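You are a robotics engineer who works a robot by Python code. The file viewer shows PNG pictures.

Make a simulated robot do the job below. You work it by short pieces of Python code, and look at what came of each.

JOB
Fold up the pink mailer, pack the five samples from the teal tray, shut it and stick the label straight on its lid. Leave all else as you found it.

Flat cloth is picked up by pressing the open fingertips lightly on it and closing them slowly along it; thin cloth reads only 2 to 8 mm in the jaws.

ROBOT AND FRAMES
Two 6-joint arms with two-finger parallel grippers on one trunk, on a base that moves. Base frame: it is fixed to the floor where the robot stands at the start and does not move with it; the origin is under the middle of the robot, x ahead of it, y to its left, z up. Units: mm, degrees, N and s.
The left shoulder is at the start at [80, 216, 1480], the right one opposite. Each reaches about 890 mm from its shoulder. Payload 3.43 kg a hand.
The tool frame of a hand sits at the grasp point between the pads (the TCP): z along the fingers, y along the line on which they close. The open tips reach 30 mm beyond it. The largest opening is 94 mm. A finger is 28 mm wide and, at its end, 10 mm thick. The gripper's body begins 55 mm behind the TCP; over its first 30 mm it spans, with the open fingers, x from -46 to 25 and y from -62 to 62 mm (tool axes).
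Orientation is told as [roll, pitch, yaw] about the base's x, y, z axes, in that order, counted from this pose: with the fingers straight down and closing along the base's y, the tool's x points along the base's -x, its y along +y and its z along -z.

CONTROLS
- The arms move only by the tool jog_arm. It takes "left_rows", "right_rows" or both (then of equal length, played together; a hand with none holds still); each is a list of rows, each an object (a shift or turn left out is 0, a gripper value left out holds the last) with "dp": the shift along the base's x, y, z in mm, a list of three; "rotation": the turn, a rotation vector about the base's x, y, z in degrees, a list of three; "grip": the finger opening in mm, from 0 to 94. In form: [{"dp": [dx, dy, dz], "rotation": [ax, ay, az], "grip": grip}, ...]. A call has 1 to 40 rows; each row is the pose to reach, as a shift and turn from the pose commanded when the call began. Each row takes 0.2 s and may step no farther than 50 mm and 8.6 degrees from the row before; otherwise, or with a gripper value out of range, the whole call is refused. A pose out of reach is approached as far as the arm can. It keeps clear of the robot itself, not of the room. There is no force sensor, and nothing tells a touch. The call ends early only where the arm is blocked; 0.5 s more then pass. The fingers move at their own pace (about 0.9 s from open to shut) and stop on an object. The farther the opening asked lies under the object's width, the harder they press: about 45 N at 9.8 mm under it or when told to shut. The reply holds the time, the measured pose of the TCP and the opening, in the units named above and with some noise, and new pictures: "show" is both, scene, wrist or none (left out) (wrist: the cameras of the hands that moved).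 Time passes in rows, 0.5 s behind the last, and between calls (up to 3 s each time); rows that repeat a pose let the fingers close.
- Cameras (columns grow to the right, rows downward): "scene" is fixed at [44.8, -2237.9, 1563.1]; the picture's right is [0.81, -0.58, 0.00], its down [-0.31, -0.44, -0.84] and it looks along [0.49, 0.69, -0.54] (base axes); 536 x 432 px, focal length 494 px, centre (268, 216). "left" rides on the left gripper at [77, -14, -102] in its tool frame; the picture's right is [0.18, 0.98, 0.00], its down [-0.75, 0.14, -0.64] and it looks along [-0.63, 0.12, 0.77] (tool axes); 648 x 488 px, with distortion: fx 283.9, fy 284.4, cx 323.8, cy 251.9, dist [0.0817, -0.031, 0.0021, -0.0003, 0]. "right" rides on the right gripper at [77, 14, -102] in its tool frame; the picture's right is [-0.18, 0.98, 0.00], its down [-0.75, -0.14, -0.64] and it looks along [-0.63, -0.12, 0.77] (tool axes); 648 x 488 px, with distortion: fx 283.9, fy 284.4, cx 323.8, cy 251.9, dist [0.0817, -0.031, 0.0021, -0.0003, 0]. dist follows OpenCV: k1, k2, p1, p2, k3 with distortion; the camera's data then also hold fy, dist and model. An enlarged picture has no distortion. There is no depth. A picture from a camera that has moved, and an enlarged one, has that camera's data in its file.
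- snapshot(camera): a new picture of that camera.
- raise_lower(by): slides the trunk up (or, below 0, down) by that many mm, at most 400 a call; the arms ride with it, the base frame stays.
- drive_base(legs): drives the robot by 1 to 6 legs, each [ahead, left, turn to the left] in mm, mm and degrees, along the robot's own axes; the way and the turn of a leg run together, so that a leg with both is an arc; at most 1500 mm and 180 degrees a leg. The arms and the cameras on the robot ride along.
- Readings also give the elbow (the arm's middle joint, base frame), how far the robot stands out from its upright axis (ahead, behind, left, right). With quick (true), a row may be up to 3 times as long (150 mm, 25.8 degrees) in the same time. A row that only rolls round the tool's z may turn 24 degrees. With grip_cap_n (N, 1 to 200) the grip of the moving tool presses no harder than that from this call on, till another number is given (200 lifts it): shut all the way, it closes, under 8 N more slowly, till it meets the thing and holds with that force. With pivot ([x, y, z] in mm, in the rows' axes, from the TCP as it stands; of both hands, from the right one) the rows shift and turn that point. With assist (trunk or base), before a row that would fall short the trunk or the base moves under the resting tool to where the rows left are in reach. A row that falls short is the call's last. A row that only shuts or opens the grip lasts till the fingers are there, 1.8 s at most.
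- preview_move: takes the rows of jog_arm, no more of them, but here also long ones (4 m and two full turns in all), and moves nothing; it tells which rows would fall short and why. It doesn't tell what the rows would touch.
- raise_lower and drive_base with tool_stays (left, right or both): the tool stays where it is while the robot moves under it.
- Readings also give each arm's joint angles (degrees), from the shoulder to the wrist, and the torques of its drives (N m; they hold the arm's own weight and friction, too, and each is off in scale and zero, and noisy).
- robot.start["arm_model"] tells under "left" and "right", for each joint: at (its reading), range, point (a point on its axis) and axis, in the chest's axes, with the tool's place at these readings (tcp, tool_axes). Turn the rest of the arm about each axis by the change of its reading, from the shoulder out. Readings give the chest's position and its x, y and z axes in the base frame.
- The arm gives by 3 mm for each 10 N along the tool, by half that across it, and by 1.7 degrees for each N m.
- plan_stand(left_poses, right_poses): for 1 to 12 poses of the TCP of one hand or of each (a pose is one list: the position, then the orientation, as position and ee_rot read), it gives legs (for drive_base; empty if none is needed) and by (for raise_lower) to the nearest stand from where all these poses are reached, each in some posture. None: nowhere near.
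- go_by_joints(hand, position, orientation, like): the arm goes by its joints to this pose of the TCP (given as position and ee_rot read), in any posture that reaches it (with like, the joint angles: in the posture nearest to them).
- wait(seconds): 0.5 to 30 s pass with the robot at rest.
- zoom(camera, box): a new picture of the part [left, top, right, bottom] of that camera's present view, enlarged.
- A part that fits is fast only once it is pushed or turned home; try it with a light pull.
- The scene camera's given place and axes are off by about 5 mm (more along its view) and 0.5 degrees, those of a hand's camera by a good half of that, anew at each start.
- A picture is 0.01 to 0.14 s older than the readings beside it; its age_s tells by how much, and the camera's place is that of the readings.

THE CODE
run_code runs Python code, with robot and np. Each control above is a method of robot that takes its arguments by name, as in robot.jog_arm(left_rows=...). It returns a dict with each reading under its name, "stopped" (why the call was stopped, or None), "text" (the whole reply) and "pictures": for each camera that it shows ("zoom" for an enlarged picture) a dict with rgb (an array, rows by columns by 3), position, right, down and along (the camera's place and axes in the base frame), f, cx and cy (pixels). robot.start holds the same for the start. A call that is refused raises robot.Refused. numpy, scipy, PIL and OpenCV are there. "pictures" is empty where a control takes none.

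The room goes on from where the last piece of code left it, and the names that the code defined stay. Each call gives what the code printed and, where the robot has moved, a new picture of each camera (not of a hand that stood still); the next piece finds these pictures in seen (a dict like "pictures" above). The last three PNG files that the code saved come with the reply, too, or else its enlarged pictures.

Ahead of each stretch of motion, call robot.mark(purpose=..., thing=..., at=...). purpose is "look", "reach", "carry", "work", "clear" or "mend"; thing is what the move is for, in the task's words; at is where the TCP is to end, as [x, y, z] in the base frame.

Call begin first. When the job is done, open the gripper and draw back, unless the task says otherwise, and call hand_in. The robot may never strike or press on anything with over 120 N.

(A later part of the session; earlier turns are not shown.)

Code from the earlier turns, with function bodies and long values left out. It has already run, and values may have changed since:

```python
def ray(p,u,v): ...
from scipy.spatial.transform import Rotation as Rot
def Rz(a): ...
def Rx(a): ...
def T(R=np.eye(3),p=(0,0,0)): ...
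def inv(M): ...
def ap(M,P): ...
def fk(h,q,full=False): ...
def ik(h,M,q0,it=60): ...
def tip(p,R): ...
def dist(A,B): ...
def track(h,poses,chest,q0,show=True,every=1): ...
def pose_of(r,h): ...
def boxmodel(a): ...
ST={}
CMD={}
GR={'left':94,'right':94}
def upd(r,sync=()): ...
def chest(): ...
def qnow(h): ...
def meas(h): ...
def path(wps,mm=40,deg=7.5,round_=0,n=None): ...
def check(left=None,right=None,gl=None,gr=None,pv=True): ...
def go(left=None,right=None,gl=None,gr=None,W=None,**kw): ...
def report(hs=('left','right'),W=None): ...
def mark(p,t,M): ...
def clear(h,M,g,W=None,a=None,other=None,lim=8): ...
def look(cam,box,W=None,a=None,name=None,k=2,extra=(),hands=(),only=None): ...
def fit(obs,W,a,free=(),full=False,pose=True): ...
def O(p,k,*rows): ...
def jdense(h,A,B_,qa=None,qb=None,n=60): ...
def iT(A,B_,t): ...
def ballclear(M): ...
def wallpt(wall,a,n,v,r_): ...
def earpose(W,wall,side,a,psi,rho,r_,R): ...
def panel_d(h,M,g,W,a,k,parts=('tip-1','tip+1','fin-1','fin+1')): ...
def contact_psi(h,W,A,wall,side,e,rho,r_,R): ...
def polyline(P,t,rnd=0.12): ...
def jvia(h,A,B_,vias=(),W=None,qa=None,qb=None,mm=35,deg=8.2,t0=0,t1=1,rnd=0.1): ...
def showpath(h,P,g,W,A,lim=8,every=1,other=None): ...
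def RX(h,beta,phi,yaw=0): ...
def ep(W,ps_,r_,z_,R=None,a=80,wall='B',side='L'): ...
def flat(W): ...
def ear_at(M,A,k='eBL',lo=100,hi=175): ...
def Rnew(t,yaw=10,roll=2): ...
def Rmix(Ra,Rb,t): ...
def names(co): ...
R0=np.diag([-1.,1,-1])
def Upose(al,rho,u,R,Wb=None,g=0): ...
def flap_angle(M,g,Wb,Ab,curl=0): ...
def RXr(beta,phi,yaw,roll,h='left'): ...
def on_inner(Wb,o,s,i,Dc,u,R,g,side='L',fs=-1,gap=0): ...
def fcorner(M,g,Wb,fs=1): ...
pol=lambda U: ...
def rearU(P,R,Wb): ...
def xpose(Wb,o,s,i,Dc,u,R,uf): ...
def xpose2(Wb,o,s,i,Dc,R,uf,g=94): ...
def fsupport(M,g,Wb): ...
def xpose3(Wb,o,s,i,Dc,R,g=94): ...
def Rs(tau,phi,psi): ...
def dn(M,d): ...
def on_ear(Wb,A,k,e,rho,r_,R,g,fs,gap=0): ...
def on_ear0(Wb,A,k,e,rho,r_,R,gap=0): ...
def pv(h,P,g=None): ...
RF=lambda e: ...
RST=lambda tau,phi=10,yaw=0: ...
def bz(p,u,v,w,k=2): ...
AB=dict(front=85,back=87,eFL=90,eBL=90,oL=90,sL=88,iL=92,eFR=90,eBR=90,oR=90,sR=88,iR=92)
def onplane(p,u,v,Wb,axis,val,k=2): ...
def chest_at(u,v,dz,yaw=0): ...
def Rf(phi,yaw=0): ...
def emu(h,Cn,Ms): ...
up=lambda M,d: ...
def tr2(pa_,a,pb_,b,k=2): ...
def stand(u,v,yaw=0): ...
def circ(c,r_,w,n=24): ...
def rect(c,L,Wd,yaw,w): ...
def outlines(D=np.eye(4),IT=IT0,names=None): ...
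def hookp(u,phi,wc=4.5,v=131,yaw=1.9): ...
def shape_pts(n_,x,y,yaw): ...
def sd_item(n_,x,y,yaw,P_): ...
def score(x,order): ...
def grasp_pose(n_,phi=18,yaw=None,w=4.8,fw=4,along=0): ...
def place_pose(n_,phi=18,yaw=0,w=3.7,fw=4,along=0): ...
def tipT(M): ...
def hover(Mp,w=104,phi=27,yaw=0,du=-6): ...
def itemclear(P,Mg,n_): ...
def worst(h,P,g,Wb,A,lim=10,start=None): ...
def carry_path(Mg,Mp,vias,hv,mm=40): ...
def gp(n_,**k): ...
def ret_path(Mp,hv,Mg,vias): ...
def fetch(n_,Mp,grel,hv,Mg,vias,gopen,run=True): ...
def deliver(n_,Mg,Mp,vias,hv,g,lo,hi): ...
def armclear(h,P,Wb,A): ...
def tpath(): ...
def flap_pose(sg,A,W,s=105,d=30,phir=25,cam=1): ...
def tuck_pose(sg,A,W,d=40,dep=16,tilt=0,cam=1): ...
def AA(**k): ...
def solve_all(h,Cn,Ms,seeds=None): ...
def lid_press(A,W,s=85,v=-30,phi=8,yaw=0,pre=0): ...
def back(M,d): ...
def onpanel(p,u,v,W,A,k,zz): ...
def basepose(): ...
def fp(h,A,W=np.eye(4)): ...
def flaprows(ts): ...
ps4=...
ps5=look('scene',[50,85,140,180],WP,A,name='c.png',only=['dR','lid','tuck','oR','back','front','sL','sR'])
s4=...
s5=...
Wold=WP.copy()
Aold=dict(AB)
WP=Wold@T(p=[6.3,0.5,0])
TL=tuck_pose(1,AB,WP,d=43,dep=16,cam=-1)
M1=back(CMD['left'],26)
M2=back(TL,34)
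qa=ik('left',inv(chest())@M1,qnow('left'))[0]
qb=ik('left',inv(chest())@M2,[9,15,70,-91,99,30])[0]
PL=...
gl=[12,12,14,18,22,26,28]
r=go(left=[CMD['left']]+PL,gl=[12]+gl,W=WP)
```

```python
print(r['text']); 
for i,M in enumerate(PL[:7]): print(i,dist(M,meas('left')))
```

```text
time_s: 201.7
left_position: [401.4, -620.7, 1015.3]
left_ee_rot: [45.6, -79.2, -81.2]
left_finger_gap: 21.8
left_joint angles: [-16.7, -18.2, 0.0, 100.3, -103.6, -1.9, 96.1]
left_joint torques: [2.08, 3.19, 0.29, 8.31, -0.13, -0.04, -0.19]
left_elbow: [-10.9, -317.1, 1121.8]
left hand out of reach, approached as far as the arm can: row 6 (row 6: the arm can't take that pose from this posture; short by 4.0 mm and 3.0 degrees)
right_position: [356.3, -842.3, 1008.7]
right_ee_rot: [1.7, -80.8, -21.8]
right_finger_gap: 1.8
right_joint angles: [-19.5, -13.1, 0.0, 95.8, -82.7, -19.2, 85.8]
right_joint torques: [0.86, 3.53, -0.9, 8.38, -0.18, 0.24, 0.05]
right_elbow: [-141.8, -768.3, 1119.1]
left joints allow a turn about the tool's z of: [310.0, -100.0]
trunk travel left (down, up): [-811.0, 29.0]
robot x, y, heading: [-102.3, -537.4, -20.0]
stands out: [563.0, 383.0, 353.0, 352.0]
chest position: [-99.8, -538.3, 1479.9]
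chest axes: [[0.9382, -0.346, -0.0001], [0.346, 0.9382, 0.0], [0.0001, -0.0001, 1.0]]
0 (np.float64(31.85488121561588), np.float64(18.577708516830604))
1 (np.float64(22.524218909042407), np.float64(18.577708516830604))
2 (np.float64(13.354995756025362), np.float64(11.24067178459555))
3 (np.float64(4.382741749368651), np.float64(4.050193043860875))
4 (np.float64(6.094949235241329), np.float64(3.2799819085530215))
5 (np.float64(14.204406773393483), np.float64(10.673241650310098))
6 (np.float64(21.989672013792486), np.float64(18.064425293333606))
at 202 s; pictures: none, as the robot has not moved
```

```python
CMD['left']=meas('left'); GR['left']=22
q0=qnow('left'); C=chest()
for d_ in (34,50,70):
    M2=back(TL,d_); qb=ik('left',inv(C)@M2,[14,16,68,-91,104,28])[0]; print(d_,qb)
    J=[C@fk('left',q0+(qb-q0)*t) for t in np.linspace(0,1,11)]
    showpath('left',J,22,WP,AB,lim=25,other=(meas('right'),2))
import inspect
print([n for n in dir(robot) if not n.startswith('_')])
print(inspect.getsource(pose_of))
```

```text
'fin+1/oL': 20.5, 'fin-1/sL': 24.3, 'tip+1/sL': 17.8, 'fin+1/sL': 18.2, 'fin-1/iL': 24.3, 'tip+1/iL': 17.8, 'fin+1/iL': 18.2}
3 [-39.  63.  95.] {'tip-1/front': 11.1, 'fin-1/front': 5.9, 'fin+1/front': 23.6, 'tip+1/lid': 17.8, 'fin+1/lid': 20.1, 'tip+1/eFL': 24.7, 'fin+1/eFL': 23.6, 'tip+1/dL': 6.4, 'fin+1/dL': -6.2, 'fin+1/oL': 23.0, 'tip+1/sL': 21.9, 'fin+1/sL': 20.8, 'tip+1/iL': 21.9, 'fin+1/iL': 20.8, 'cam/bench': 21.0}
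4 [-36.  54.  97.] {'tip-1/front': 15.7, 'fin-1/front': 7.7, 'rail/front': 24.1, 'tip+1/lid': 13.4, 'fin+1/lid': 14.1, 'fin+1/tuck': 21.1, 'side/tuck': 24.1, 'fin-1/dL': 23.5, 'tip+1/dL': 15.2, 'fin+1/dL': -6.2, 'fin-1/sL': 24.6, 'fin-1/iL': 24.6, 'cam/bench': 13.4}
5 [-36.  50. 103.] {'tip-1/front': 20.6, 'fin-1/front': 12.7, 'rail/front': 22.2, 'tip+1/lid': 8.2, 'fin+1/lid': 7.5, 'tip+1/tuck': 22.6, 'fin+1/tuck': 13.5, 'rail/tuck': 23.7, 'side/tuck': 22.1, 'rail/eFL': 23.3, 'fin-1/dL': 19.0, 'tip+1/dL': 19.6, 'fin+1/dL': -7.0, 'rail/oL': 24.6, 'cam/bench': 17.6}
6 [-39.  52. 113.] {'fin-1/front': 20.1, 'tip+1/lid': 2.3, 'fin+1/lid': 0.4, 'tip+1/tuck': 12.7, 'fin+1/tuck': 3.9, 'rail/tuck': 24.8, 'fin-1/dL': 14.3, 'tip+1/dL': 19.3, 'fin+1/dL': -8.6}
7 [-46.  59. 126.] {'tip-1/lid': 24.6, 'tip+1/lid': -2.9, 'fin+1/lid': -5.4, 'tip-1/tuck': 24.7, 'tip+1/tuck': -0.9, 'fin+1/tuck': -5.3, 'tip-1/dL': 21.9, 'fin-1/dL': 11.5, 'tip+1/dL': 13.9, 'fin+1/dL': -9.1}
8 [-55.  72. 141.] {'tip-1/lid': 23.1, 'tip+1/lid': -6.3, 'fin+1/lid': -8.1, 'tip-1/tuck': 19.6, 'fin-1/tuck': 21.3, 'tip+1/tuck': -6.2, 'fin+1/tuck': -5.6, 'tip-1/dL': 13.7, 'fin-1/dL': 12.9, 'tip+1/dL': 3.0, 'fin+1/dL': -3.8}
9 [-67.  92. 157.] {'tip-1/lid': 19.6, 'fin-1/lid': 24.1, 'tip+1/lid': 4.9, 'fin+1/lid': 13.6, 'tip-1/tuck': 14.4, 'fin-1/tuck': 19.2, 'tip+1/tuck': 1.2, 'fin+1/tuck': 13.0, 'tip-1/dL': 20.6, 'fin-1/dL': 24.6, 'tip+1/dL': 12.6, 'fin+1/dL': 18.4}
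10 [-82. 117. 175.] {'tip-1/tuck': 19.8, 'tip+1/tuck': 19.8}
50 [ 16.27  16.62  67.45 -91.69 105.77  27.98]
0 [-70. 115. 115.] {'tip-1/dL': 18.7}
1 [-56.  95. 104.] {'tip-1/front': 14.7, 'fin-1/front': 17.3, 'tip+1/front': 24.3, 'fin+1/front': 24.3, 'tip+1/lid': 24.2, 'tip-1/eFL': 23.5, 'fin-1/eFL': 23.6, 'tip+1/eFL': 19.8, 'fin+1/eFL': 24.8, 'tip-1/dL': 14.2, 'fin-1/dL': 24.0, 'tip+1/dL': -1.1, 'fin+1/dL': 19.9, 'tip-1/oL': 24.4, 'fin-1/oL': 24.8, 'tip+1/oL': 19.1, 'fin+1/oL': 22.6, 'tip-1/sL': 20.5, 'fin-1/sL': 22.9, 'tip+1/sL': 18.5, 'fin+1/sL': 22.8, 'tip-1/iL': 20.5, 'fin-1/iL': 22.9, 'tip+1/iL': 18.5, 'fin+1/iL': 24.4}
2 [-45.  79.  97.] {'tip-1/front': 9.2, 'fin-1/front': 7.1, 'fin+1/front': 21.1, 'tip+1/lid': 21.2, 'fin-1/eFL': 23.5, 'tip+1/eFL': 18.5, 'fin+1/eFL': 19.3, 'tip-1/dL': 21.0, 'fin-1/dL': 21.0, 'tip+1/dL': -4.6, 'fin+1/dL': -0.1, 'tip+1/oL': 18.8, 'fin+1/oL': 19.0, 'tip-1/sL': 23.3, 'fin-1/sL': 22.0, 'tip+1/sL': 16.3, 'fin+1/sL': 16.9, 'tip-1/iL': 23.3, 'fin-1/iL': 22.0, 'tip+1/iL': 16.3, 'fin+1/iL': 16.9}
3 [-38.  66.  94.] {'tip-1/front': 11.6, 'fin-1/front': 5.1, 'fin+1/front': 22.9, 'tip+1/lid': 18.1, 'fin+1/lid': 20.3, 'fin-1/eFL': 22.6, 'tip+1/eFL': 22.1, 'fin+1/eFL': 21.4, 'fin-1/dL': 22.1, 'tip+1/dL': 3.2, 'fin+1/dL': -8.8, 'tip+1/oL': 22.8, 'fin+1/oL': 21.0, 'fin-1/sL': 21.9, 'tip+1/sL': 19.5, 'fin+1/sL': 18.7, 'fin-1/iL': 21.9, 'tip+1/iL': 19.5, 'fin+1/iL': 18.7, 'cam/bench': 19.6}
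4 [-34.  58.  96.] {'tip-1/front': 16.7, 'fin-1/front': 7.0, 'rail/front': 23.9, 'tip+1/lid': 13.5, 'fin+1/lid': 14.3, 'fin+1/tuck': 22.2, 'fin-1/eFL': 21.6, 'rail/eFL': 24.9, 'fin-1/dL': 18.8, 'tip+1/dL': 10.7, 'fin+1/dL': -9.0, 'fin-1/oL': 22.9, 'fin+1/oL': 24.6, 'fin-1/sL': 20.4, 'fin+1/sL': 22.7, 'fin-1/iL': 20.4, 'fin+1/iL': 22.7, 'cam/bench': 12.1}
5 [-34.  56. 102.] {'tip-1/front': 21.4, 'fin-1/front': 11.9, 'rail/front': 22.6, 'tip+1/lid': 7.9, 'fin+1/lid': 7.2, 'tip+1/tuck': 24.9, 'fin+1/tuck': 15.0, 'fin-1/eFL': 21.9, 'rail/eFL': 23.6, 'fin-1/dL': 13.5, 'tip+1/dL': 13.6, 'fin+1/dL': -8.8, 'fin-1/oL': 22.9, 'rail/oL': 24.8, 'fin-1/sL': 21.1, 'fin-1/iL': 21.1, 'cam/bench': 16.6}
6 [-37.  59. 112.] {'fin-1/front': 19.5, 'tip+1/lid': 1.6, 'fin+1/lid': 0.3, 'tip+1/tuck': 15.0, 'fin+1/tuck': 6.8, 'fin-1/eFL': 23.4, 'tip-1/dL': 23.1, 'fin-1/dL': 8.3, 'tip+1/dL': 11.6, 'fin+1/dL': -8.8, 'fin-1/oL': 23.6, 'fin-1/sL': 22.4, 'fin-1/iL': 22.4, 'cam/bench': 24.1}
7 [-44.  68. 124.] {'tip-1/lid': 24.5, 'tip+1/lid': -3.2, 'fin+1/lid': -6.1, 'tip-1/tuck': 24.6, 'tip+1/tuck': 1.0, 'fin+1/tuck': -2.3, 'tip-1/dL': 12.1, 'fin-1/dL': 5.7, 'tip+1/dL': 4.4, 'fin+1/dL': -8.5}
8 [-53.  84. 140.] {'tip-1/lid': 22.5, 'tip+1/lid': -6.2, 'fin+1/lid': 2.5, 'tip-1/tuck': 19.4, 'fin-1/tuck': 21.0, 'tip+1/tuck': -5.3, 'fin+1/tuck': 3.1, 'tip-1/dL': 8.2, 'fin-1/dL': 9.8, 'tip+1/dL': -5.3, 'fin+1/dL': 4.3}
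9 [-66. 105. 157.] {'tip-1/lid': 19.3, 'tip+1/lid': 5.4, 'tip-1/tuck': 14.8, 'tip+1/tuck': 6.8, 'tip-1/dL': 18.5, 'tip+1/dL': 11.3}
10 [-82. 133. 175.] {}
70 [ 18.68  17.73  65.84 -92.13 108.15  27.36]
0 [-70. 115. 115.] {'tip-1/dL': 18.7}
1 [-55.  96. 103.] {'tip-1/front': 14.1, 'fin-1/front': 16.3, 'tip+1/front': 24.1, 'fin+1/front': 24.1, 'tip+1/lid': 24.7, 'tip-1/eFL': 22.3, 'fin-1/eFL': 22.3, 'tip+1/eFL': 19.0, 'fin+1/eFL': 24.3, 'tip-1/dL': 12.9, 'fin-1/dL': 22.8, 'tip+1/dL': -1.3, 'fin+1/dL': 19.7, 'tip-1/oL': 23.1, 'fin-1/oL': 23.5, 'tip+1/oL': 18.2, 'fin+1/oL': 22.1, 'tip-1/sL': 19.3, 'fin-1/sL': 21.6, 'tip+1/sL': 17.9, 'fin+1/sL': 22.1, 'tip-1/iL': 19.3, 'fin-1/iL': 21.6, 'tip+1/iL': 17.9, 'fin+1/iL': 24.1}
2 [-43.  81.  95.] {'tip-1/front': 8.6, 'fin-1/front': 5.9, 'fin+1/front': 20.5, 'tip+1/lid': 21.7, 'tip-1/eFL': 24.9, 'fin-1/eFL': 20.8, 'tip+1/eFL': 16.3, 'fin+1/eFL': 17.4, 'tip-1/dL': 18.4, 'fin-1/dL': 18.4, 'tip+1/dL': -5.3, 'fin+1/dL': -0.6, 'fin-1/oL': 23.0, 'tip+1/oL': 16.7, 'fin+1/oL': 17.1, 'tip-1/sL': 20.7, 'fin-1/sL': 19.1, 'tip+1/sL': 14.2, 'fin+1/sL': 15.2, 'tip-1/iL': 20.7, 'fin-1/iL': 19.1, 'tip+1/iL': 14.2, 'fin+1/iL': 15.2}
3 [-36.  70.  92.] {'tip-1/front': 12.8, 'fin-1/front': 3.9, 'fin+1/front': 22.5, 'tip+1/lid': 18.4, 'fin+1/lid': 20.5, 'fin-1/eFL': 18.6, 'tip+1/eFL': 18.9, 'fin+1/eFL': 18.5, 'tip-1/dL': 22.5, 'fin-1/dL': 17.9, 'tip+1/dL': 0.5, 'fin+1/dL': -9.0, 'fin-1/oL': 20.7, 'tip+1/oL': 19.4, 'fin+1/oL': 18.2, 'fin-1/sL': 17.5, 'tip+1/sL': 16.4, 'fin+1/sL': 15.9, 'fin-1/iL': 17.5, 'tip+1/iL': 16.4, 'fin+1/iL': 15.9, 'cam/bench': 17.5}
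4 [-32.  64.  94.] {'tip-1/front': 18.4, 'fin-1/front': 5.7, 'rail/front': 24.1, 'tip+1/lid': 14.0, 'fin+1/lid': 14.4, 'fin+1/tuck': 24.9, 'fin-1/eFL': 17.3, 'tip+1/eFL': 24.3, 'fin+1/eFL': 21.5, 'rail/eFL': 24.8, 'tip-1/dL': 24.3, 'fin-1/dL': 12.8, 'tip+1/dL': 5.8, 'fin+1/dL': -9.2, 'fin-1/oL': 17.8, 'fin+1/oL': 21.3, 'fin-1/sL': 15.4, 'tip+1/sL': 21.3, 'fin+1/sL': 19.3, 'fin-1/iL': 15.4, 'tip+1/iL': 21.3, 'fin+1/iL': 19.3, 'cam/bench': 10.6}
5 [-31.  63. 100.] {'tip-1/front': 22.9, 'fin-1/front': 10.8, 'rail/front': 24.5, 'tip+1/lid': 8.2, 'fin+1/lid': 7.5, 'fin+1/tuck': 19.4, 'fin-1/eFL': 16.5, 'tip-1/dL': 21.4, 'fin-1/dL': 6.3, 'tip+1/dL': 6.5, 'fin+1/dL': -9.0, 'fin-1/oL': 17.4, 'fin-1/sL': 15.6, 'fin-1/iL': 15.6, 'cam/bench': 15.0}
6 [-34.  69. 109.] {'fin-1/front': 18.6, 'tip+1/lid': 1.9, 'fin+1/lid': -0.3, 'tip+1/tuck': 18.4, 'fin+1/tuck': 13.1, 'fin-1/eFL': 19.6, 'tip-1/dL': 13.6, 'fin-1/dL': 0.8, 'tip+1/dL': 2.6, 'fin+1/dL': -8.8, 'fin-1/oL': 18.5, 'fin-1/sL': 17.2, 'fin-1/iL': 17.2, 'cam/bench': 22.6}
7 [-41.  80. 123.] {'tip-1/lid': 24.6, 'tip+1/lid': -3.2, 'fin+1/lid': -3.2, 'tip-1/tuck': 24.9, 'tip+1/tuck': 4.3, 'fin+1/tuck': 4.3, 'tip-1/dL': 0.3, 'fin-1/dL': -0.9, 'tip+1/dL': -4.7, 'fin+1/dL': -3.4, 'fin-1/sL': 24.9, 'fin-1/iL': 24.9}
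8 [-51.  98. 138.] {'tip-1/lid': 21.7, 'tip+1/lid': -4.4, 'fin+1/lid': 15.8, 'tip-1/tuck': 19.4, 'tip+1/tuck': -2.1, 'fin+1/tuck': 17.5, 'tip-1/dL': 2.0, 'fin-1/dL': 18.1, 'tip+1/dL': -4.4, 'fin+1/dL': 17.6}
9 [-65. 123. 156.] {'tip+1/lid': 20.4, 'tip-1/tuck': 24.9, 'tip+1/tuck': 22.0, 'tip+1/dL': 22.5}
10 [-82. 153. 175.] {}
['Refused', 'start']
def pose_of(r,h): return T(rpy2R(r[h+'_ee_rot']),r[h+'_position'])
at 202 s; pictures: none, as the robot has not moved
```

```python
for k in (7,8,9):
    qb=ik('left',inv(C)@PL[k],[0,-10,95,-90,40,70])[0]; print(k,qb)
    J=[C@fk('left',q0+(qb-q0)*t) for t in np.linspace(0,1,7)]
    print([np.round(ap(inv(WP)@M,[0,0,30])).tolist() for M in J], min(min(clear('left',M,22,WP,AB,lim=40,other=(meas('right'),2)).values()) for M in J))
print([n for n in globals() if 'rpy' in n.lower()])
print(Rot.from_matrix(meas('left')[:3,:3]@R0.T).as_euler('xyz',degrees=True),ST['left_ee_rot'])
```

```text
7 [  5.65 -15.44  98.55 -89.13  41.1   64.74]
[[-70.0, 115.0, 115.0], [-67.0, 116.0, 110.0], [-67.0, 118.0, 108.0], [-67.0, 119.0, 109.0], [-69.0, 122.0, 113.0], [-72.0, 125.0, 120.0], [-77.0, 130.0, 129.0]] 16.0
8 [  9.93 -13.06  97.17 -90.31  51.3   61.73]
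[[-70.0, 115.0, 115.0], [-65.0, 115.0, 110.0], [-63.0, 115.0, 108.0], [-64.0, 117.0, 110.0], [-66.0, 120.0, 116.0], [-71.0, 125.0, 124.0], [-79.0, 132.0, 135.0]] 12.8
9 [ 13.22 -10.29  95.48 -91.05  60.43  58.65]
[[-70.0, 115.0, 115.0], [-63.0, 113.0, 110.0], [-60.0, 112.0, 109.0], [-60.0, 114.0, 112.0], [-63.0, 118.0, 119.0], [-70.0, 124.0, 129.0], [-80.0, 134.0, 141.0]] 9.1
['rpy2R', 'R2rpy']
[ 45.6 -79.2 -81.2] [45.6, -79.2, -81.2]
at 202 s; pictures: none, as the robot has not moved
```

```python
def gj(h,M,q):
    r=robot.go_by_joints(hand=h,position=[float(x) for x in M[:3,3]],orientation=[float(x) for x in Rot.from_matrix(M[:3,:3]@R0.T).as_euler('xyz',degrees=True)],like=[float(x) for x in (q[0],q[1],0,*q[2:])])
    upd(r); CMD[h]=M
    if r['stopped'] or max(dist(M,meas(h))[0]/6,dist(M,meas(h))[1]/2)>1: print('OFF',r['text']); CMD[h]=meas(h)
    report([h],WP); return r
_go0=go
def go(left=None,right=None,gl=None,gr=None,W=None,**kw):
    r=_go0(left,right,gl,gr,W,**kw)
    if 'out of reach' in r['text']:
        print('SHORT:',[l for l in r['text'].split('\n') if 'out of reach' in l])
        for h,P in (('left',left),('right',right)):
            if P is not None: CMD[h]=meas(h)
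    return r
qb=ik('left',inv(C)@PL[7],[0,-10,95,-90,40,70])[0]
mark('reach','tuck flap of the pink mailer',TL)
r=gj('left',PL[7],qb)
t_=pv('left',PL[8:]); print(t_)
if 'every' in t_ and qnow('left')[4]>20 and dist(PL[7],meas('left'))[0]<6:
    r=go(left=PL[8:],gl=[28],W=WP)
pl6=look('left',[0,0,648,488],WP,AB,name='a.png',only=['dL','lid','sL','front','tuck','oL'],hands=('left',))
ps6=look('scene',[50,85,140,180],WP,AB,name='c.png',only=['dR','lid','tuck','oR','back','front','sL','sR'])
```

```text
left tip [-76.3 130.2 129.4] z [ 0.81 -0.58 -0.08] | meas-cmd [0.9 0.4 0.6] [ 0.1 -0.2  0.1] gap 21.8 q [5.9, -15.5, 0.0, 98.7, -89.1, 41.4, 64.5] tau [2.03, 2.98, -0.08, 8.56, 0.4, 0.27, -0.2]
t 203.5 chest [-99.8, -538.7, 1480.1]
every row is in reach
left tip [-82.7  84.1 175.6] z [-0. -1.  0.] | meas-cmd [-1.   1.1  0.3] [-0.1 -0.1 -0.1] gap 27.5 q [10.2, 14.5, 0.0, 70.6, -90.8, 99.8, 29.0] tau [1.85, 10.8, -0.03, 6.93, 0.85, 0.18, -0.23]
t 206.1 chest [-99.9, -538.7, 1480.2]
at 206 s; pictures: scene, left, a.png, c.png
```

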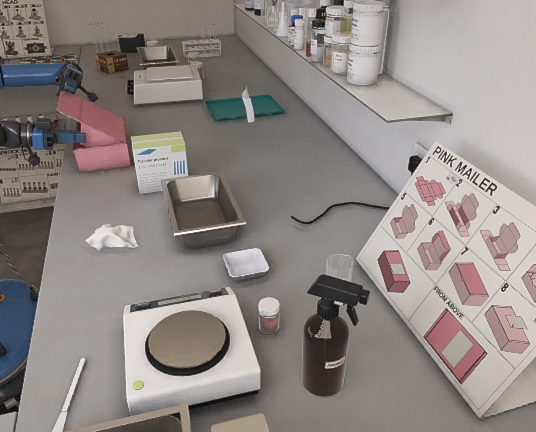

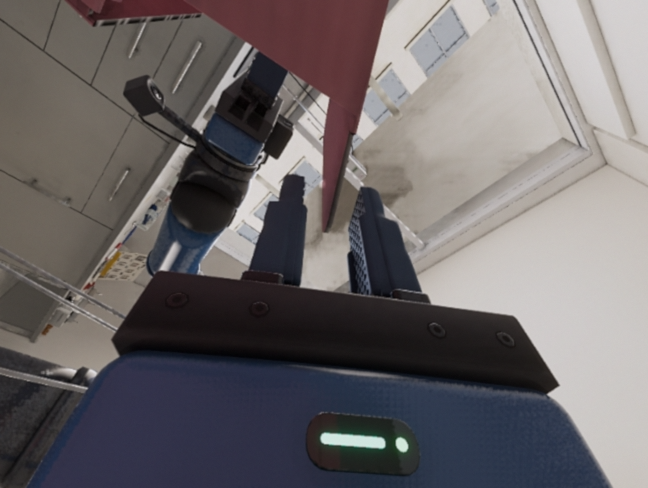

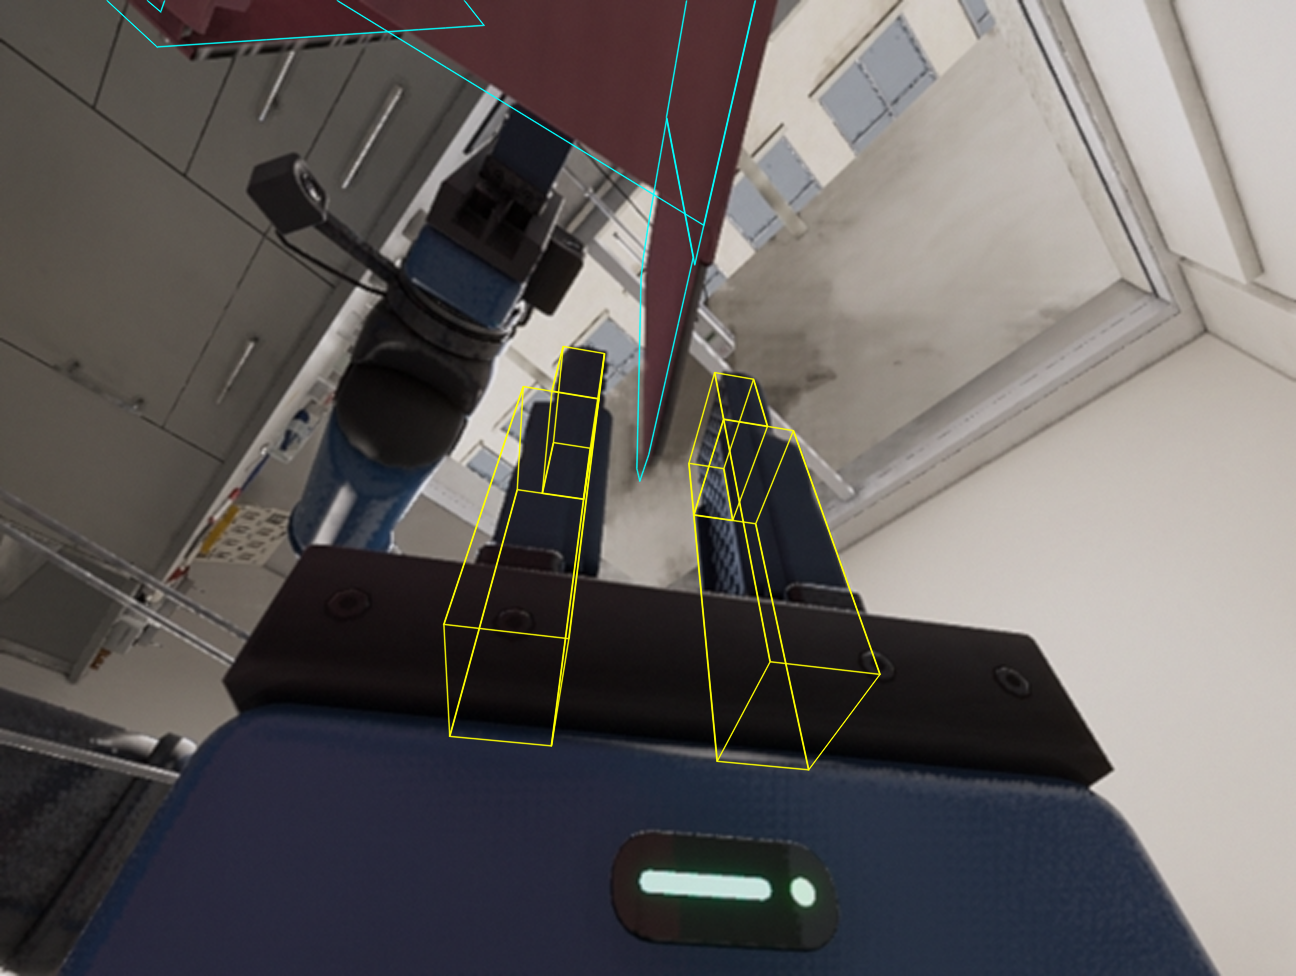

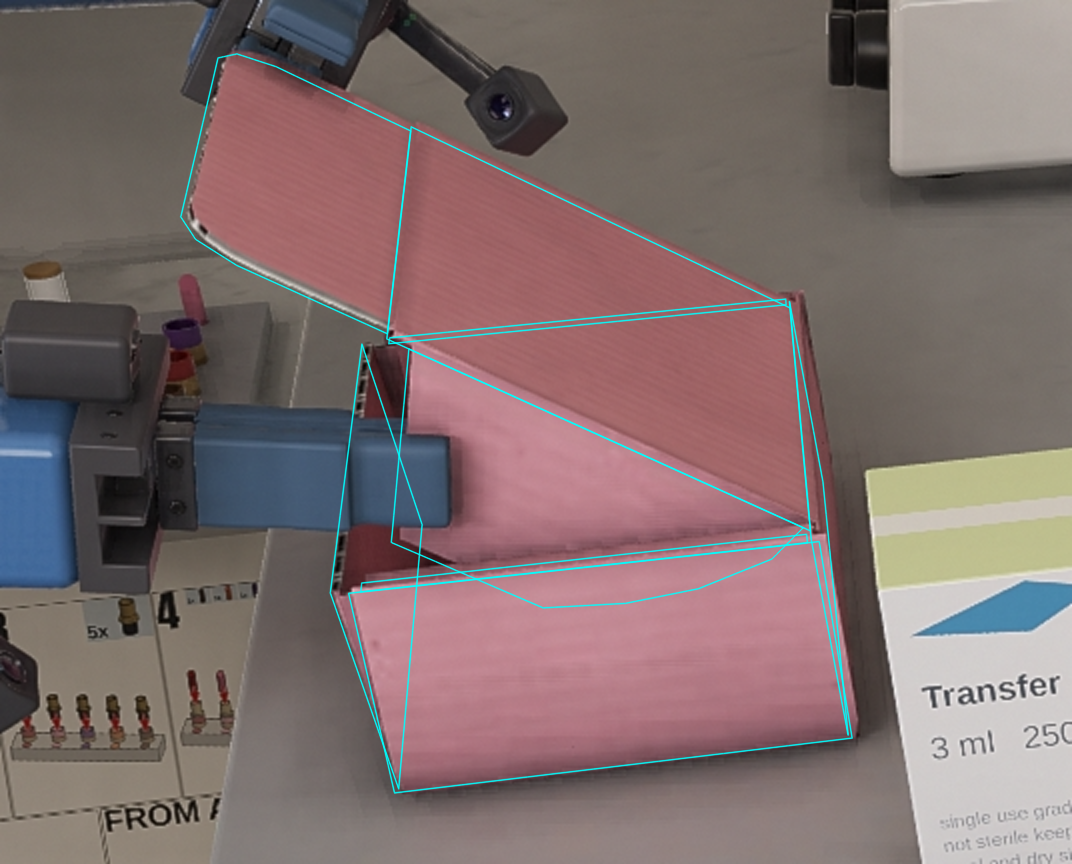

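```python
from PIL import Image
def gam(name,g=0.55):
    im=np.asarray(Image.open(name).convert('RGB')).astype(float)/255
    Image.fromarray((im**g*255).astype(np.uint8)).save(name)
pl7=look('left',[260,70,420,260],name='a.png'); gam('a.png')
pl8=look('left',[40,0,260,120],name='b.png'); gam('b.png')
```

```text
at 206 s; pictures: a.png, b.png
```

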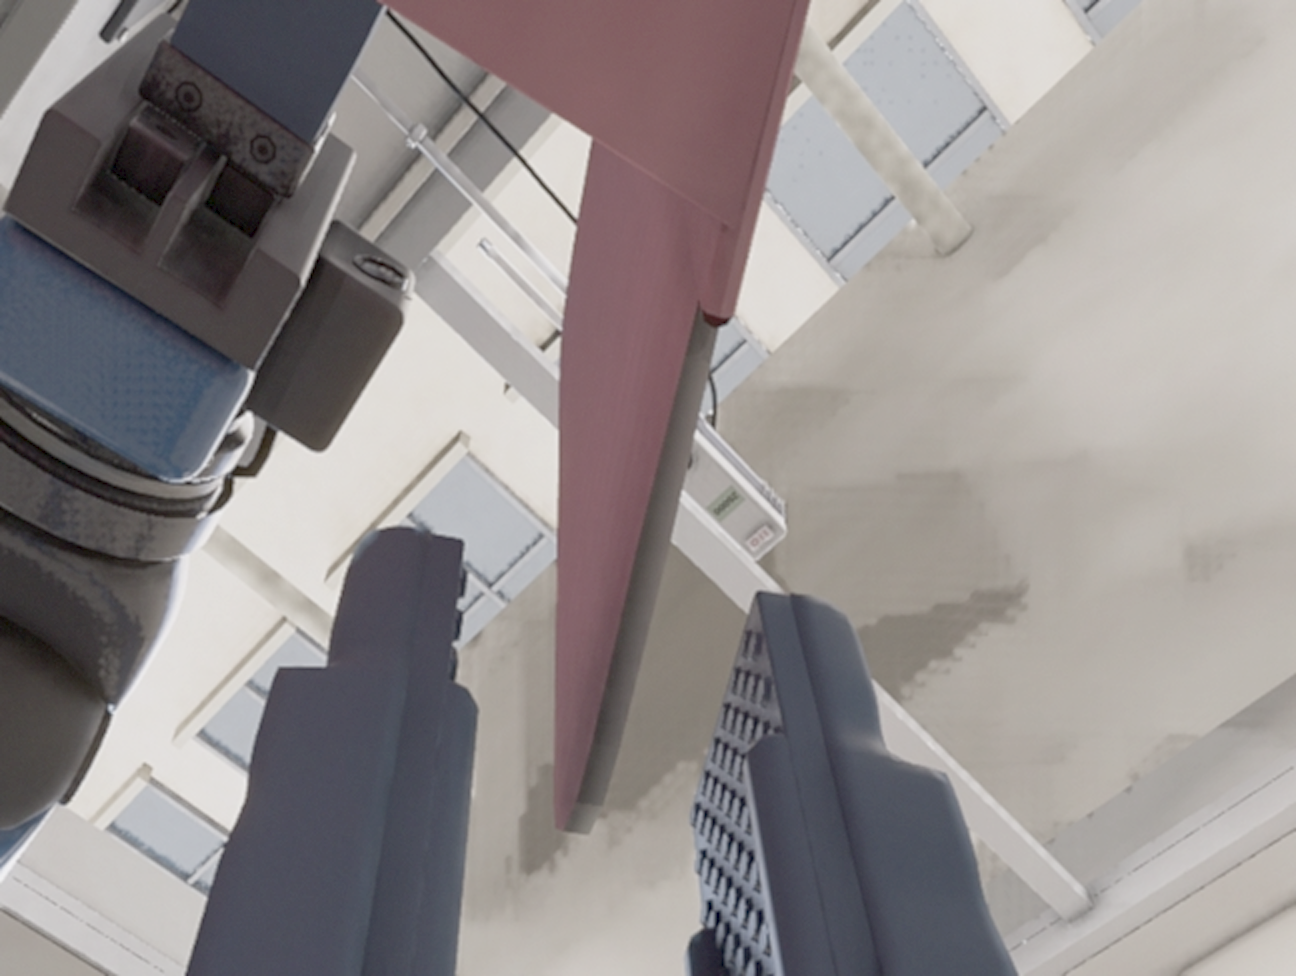

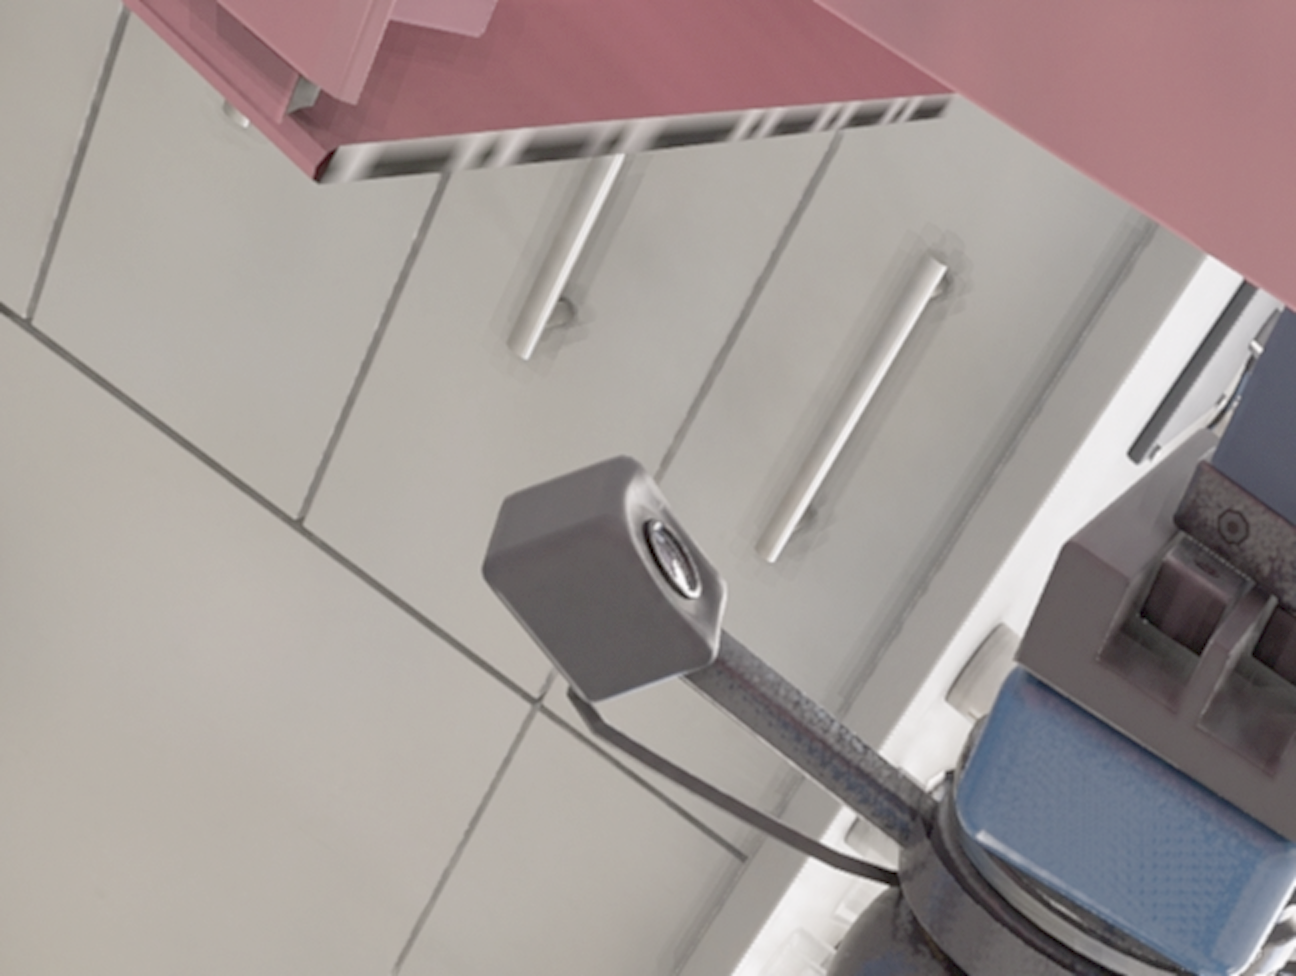

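```python
oL=O(pl7,2,(716,320,'lid',(283,103.5,1.35)),(728,228,'dL',(275.3,104.5,0)),(591,804,'tuck',(325,98.5,1.35)))+O(pl8,2,(322,165,'front',(-142.5,111,1.35)),(355,103,'sL',(-69,190.5,0)))
oS=O(ps6,2,(414,124,'lid',(283,103.5,0)),(391,333,'lid',(283,-103.5,1.35)),(191,217,'tuck',(348.5,-80,1.35)),(398,788,'oR',(-72.7,-113,0)),(859,734,'oR',(72.7,-113,0)),(352,596,'oR',(-72.7,-184,0)),(827,534,'oR',(72.7,-184,0)),(335,592,'front',(-142.5,-110.3,1.35)),(366,347,'front',(-142.5,110.3,1.35)),(800,293,'back',(142.5,110.3,1.35)))
W6,A6=fit(oL+oS,WP,AB,['lid','back','front'])
W7,A7=fit(oL*3+oS,WP,AB,['lid','back','front'],full=True)
for W_,A_ in ((W6,A6),(W7,A7)):
    M=inv(W_@boxmodel(A_)['tuck'][0])@meas('left'); print('tip d,v,n',ap(M,[0,0,30])-[283,0,1.35],M[:3,1])
# the edge as the left camera alone sees it, in the tool frame
Mt=meas('left')
for nm,(u,v) in (('crease',(716,320)),('tuckside',(706,325)),('corner',(591,804)),('end',(578,830))):
    d=ray(pl7,u/2,v/2); d=d[1] if isinstance(d,tuple) else d
    o_=ap(inv(Mt),pl7['position']); d=Mt[:3,:3].T@d
    print(nm,[np.round(o_+d*(z-o_[2])/d[2],1) for z in (8,11,14,17)])
```

```text
shift [-1.21  0.26  0.98 -0.    0.   -0.  ] {'lid': np.float64(56.7), 'back': np.float64(88.8), 'front': np.float64(87.1)} res mm [1.5 1.6 4.9 7.1 3.6 1.  3.  1.5 2.8 2.  0.4 3.1 2.9 1.7 5.3]
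shift [-0.93  1.45  0.81  0.32 -0.46  2.17] {'lid': np.float64(58.4), 'back': np.float64(87.6), 'front': np.float64(88.1)} res mm [1.5 0.4 4.1 3.5 3.1 1.5 0.4 4.1 3.5 3.1 1.5 0.4 4.1 3.5 3.1 2.5 2.4 0.7 1.3 2.4 1.8 2.9 3.8 3.9 3.6]
tip d,v,n [44.15 85.22  1.82] [ 0.01 -0.01 -1.  ]
tip d,v,n [43.58 84.76  1.9 ] [-0.01 -0.   -1.  ]
crease [array([45.3,  2. ,  8. ]), array([44.4,  2.4, 11. ]), array([43.5,  2.9, 14. ]), array([42.7,  3.4, 17. ])]
tuckside [array([44.8,  1.3,  8. ]), array([43.9,  1.8, 11. ]), array([43. ,  2.2, 14. ]), array([42.1,  2.7, 17. ])]
corner [array([2. , 1.3, 8. ]), array([-0.1,  1.8, 11. ]), array([-2.1,  2.2, 14. ]), array([-4.1,  2.7, 17. ])]
end [array([-1.1,  0.7,  8. ]), array([-3.2,  1.1, 11. ]), array([-5.3,  1.6, 14. ]), array([-7.4,  2. , 17. ])]
at 206 s; pictures: none, as the robot has not moved
```

```python
TL2=CMD['left']@T(p=[4.8,2.2,0.8])
# lid frame as the left hand sees it (in commanded coordinates), box from the scene picture
WP=WP@T(Rz(0.3),[0.8,0,0]); 
def supp(R_,n,r=3.5,hx=14,hy=10):
    c=min((R_@[a*(hx-r),b*(hy-r),-r] for a in(-1,1) for b in(-1,1)),key=lambda x:x@n)
    return c-r*n
def lid_press(A,W,s=75,v=-62,R_=None,pre=0):
    Mk=W@boxmodel(A)['lid'][0]; X=ap(Mk,[142.5+s,v,pre]); n=-Mk[:3,2]
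    R_=W[:3,:3]@R_
    return tip(X-supp(R_,n),R_)
RP=Rx(32)@Rf(14); print(RP[:,2])
PRs=lid_press(AB,WP,R_=RP,pre=1.0); print(ap(inv(WP)@PRs,[0,0,30]))
M0=CMD['right']; M1=back(M0,25)
Rm=lambda t:iT(M1,PRs,t)[:3,:3]
wps=[M1,tip(ap(WP,[-66,-128,118]),Rm(0.12)),tip(ap(WP,[-40,-142,142]),Rm(0.5)),tip(ap(WP,[-2,-112,146]),Rm(0.88)),up(PRs,16),up(PRs,4)]
PR=[back(M0,10),M1]+path(wps,mm=35,deg=8.2,round_=12)+[PRs]
gr=[11,11,9,5,0]
showpath('right',PR,gr,WP,AB,lim=12,other=(TL2,2)); check(right=PR,gr=gr); print(track('right',PR,chest(),qnow('right'),every=2) and '')
```

```text
[ 0.24  0.51 -0.82]
[ 21.38 -56.03 120.33]
0 [ -47. -100.  105.] {'tip-1/dR': 1.4, 'tip+1/dR': 6.9}
1 [ -62. -100.  108.] {'tip-1/dR': 7.5, 'tip+1/dR': 10.4}
2 [ -65. -125.  117.] {}
3 [ -59. -132.  124.] {}
4 [ -51. -136.  131.] {}
5 [ -44. -140.  138.] {}
6 [ -35. -138.  142.] {}
7 [ -24. -130.  143.] {}
8 [ -13. -121.  144.] {'tip+1/lid': 5.8, 'tip+1/dR': 5.8}
9 [  -2. -110.  145.] {'tip-1/lid': 8.5, 'tip+1/lid': 8.5, 'tip-1/dR': 8.5, 'tip+1/dR': 8.5}
10 [ 12. -79. 140.] {'tip-1/lid': 8.0, 'tip+1/lid': 11.5}
11 [ 21. -56. 124.] {'tip-1/lid': 0.6, 'fin-1/lid': 9.3, 'tip+1/lid': 4.3}
12 [ 21. -56. 120.] {'tip-1/lid': -1.9, 'fin-1/lid': 6.2, 'tip+1/lid': 1.8}
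right 13 rows; margin 23 maxstep [ 8.  6.  9. 51. 14. 50.] err 0.0 end [ -2.  22.  84.  31. -90.   9.]
every row is in reach
0 [-20. -14.  97. -84. -20.  88.] err0.0 m50
2 [-13. -19. 107. -33. -18.  38.] err0.0 m40
4 [ -4. -14. 115.   9. -41.   2.] err0.0 m32
6 [  2.  -4. 115.  19. -67.  -1.] err0.0 m32
8 [  3.   8. 106.  25. -84.   4.] err0.0 m31
10 [  1.  19.  92.  30. -92.   9.] err0.0 m23
12 [ -2.  22.  84.  31. -90.   9.] err0.0 m25
at 206 s; pictures: scene
```

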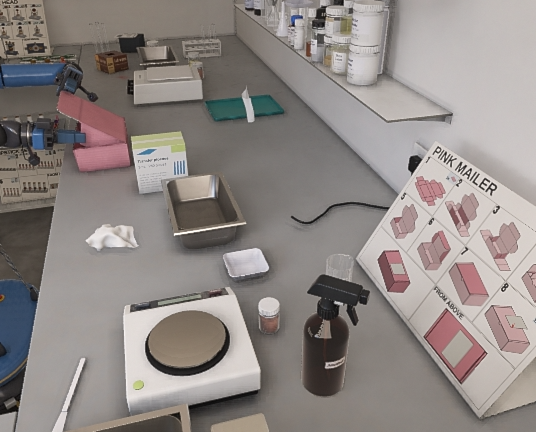

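```python
def blendR(t,k):
    J=jdense('right',M1,PRs,n=40); return Rot.from_matrix([J[int(round(40*t))][:3,:3],iT(M1,PRs,t)[:3,:3]]).mean(weights=[k,1-k]).as_matrix()
for k in (0.35,0.6):
    wps=[M1,tip(ap(WP,[-68,-128,116]),blendR(0.1,k)),tip(ap(WP,[-58,-146,130]),blendR(0.3,k)),tip(ap(WP,[-36,-148,145]),blendR(0.55,k)),tip(ap(WP,[0,-114,149]),blendR(0.88,k)),up(PRs,17),up(PRs,4)]
    PR=[back(M0,10),M1]+path(wps,mm=35,deg=8.2,round_=12)+[PRs]
    showpath('right',PR[2:-2],2,WP,AB,lim=16,other=(TL2,2)); check(right=PR,gr=gr)
```

```text
0 [ -67. -128.  117.] {}
1 [ -62. -139.  124.] {}
2 [ -56. -146.  131.] {}
3 [ -47. -147.  137.] {'rail/tuck': 15.3}
4 [ -39. -148.  143.] {'rail/tuck': 15.9}
5 [ -29. -142.  145.] {}
6 [ -19. -132.  146.] {'tip+1/lid': 13.5, 'tip+1/dR': 13.6}
7 [  -9. -122.  147.] {'tip+1/lid': 10.3, 'tip+1/dR': 10.3}
8 [   2. -108.  148.] {'tip-1/lid': 11.5, 'tip+1/lid': 12.3, 'tip-1/dR': 11.5, 'tip+1/dR': 12.3}
9 [ 13. -77. 142.] {'tip-1/lid': 9.4, 'tip+1/lid': 14.2}
right 14 rows; margin 22 maxstep [ 5.  5.  8. 34. 12. 32.] err 0.0 end [ -2.  22.  84.  31. -90.   9.]
every row is in reach
0 [ -67. -129.  117.] {}
1 [ -62. -139.  125.] {}
2 [ -55. -146.  132.] {'rail/tuck': 9.4}
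3 [ -47. -147.  137.] {'rail/tuck': 5.3}
4 [ -38. -148.  143.] {'rail/tuck': 7.8}
5 [ -29. -141.  145.] {}
6 [ -19. -132.  146.] {'tip+1/lid': 13.0, 'tip+1/dR': 13.0}
7 [  -9. -123.  147.] {'tip+1/lid': 10.1, 'tip+1/dR': 10.0}
8 [   0. -112.  148.] {'tip-1/lid': 12.5, 'tip+1/lid': 12.5, 'tip-1/dR': 12.4, 'tip+1/dR': 12.6}
9 [ 13. -79. 142.] {'tip-1/lid': 9.4, 'tip+1/lid': 14.4}
right 14 rows; margin 22 maxstep [ 3.  5.  8. 26. 11. 22.] err 0.0 end [ -2.  22.  84.  31. -90.   9.]
every row is in reach
at 206 s; pictures: scene
```

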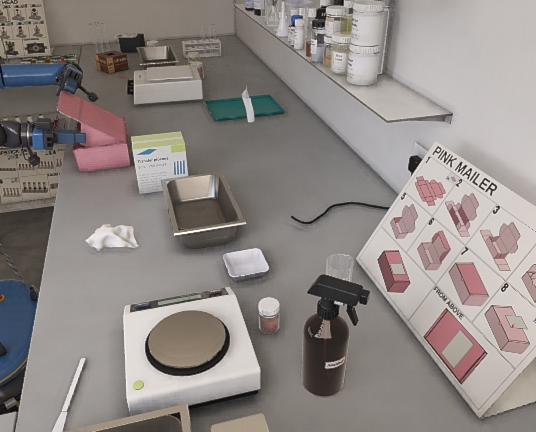

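```python
k=0.35; PRs=lid_press(AB,WP,R_=RP,pre=0)
wps=[M1,tip(ap(WP,[-68,-128,116]),blendR(0.1,k)),tip(ap(WP,[-58,-146,130]),blendR(0.3,k)),tip(ap(WP,[-36,-148,145]),blendR(0.55,k)),tip(ap(WP,[0,-114,149]),blendR(0.88,k)),up(PRs,17),up(PRs,4)]
Q=path(wps,mm=35,deg=8.2,round_=12); PR=[back(M0,10),M1,iT(M1,Q[0],0.5)]+Q+[PRs]
mark('reach','tuck flap of the pink mailer',TL2)
r=go(left=[TL2,TL2],gl=[14,0],grip_cap_n=200,W=WP)
if 1<ST['left_finger_gap']<4:
    mark('reach','lid of the pink mailer',PRs)
    r=go(right=[M0]+PR,gr=[11,11,11,9,5,0],W=WP); report(['left'],WP)
    ps7=look('scene',[50,85,140,180],WP,AB,name='c.png',only=['dR','lid','tuck','oR','back','front','sL','sR'])
    pl9=look('left',[260,70,420,260],name='a.png'); gam('a.png')
```

```text
left tip [-76.4  82.6 174.8] z [-0.01 -1.    0.  ] | meas-cmd [0.4 0.  0.4] [-0.1 -0.  -0. ] gap 1.9 q [10.0, 15.6, 0.0, 68.9, -90.9, 99.6, 28.5] tau [2.26, 11.02, 0.15, 7.72, 0.84, 0.18, -0.26]
t 206.7 chest [-99.6, -538.7, 1480.1]
right tip [ 21.2 -57.5 123.7] z [ 0.24  0.52 -0.82] | meas-cmd [-0.7 -1.5  2.5] [ 0.1 -0.1 -0. ] gap 0.0 q [-1.5, 22.0, 0.0, 85.2, 30.9, -90.3, 9.6] tau [0.17, 11.66, -1.0, 5.56, 0.25, 0.08, 0.0]
t 210.8 chest [-99.2, -538.6, 1479.5]
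left tip [-76.7  83.6 175.3] z [-0.01 -1.   -0.  ] | meas-cmd [0.1 1.  1. ] [ 0.2 -0.2 -0. ] gap 1.6 q [10.0, 15.5, 0.0, 69.0, -91.1, 99.5, 28.5] tau [1.85, 10.07, 0.32, 7.35, 1.13, 0.62, -0.25]
t 210.8 chest [-99.2, -538.6, 1479.5]
at 211 s; pictures: scene, right, left, c.png, a.png
```

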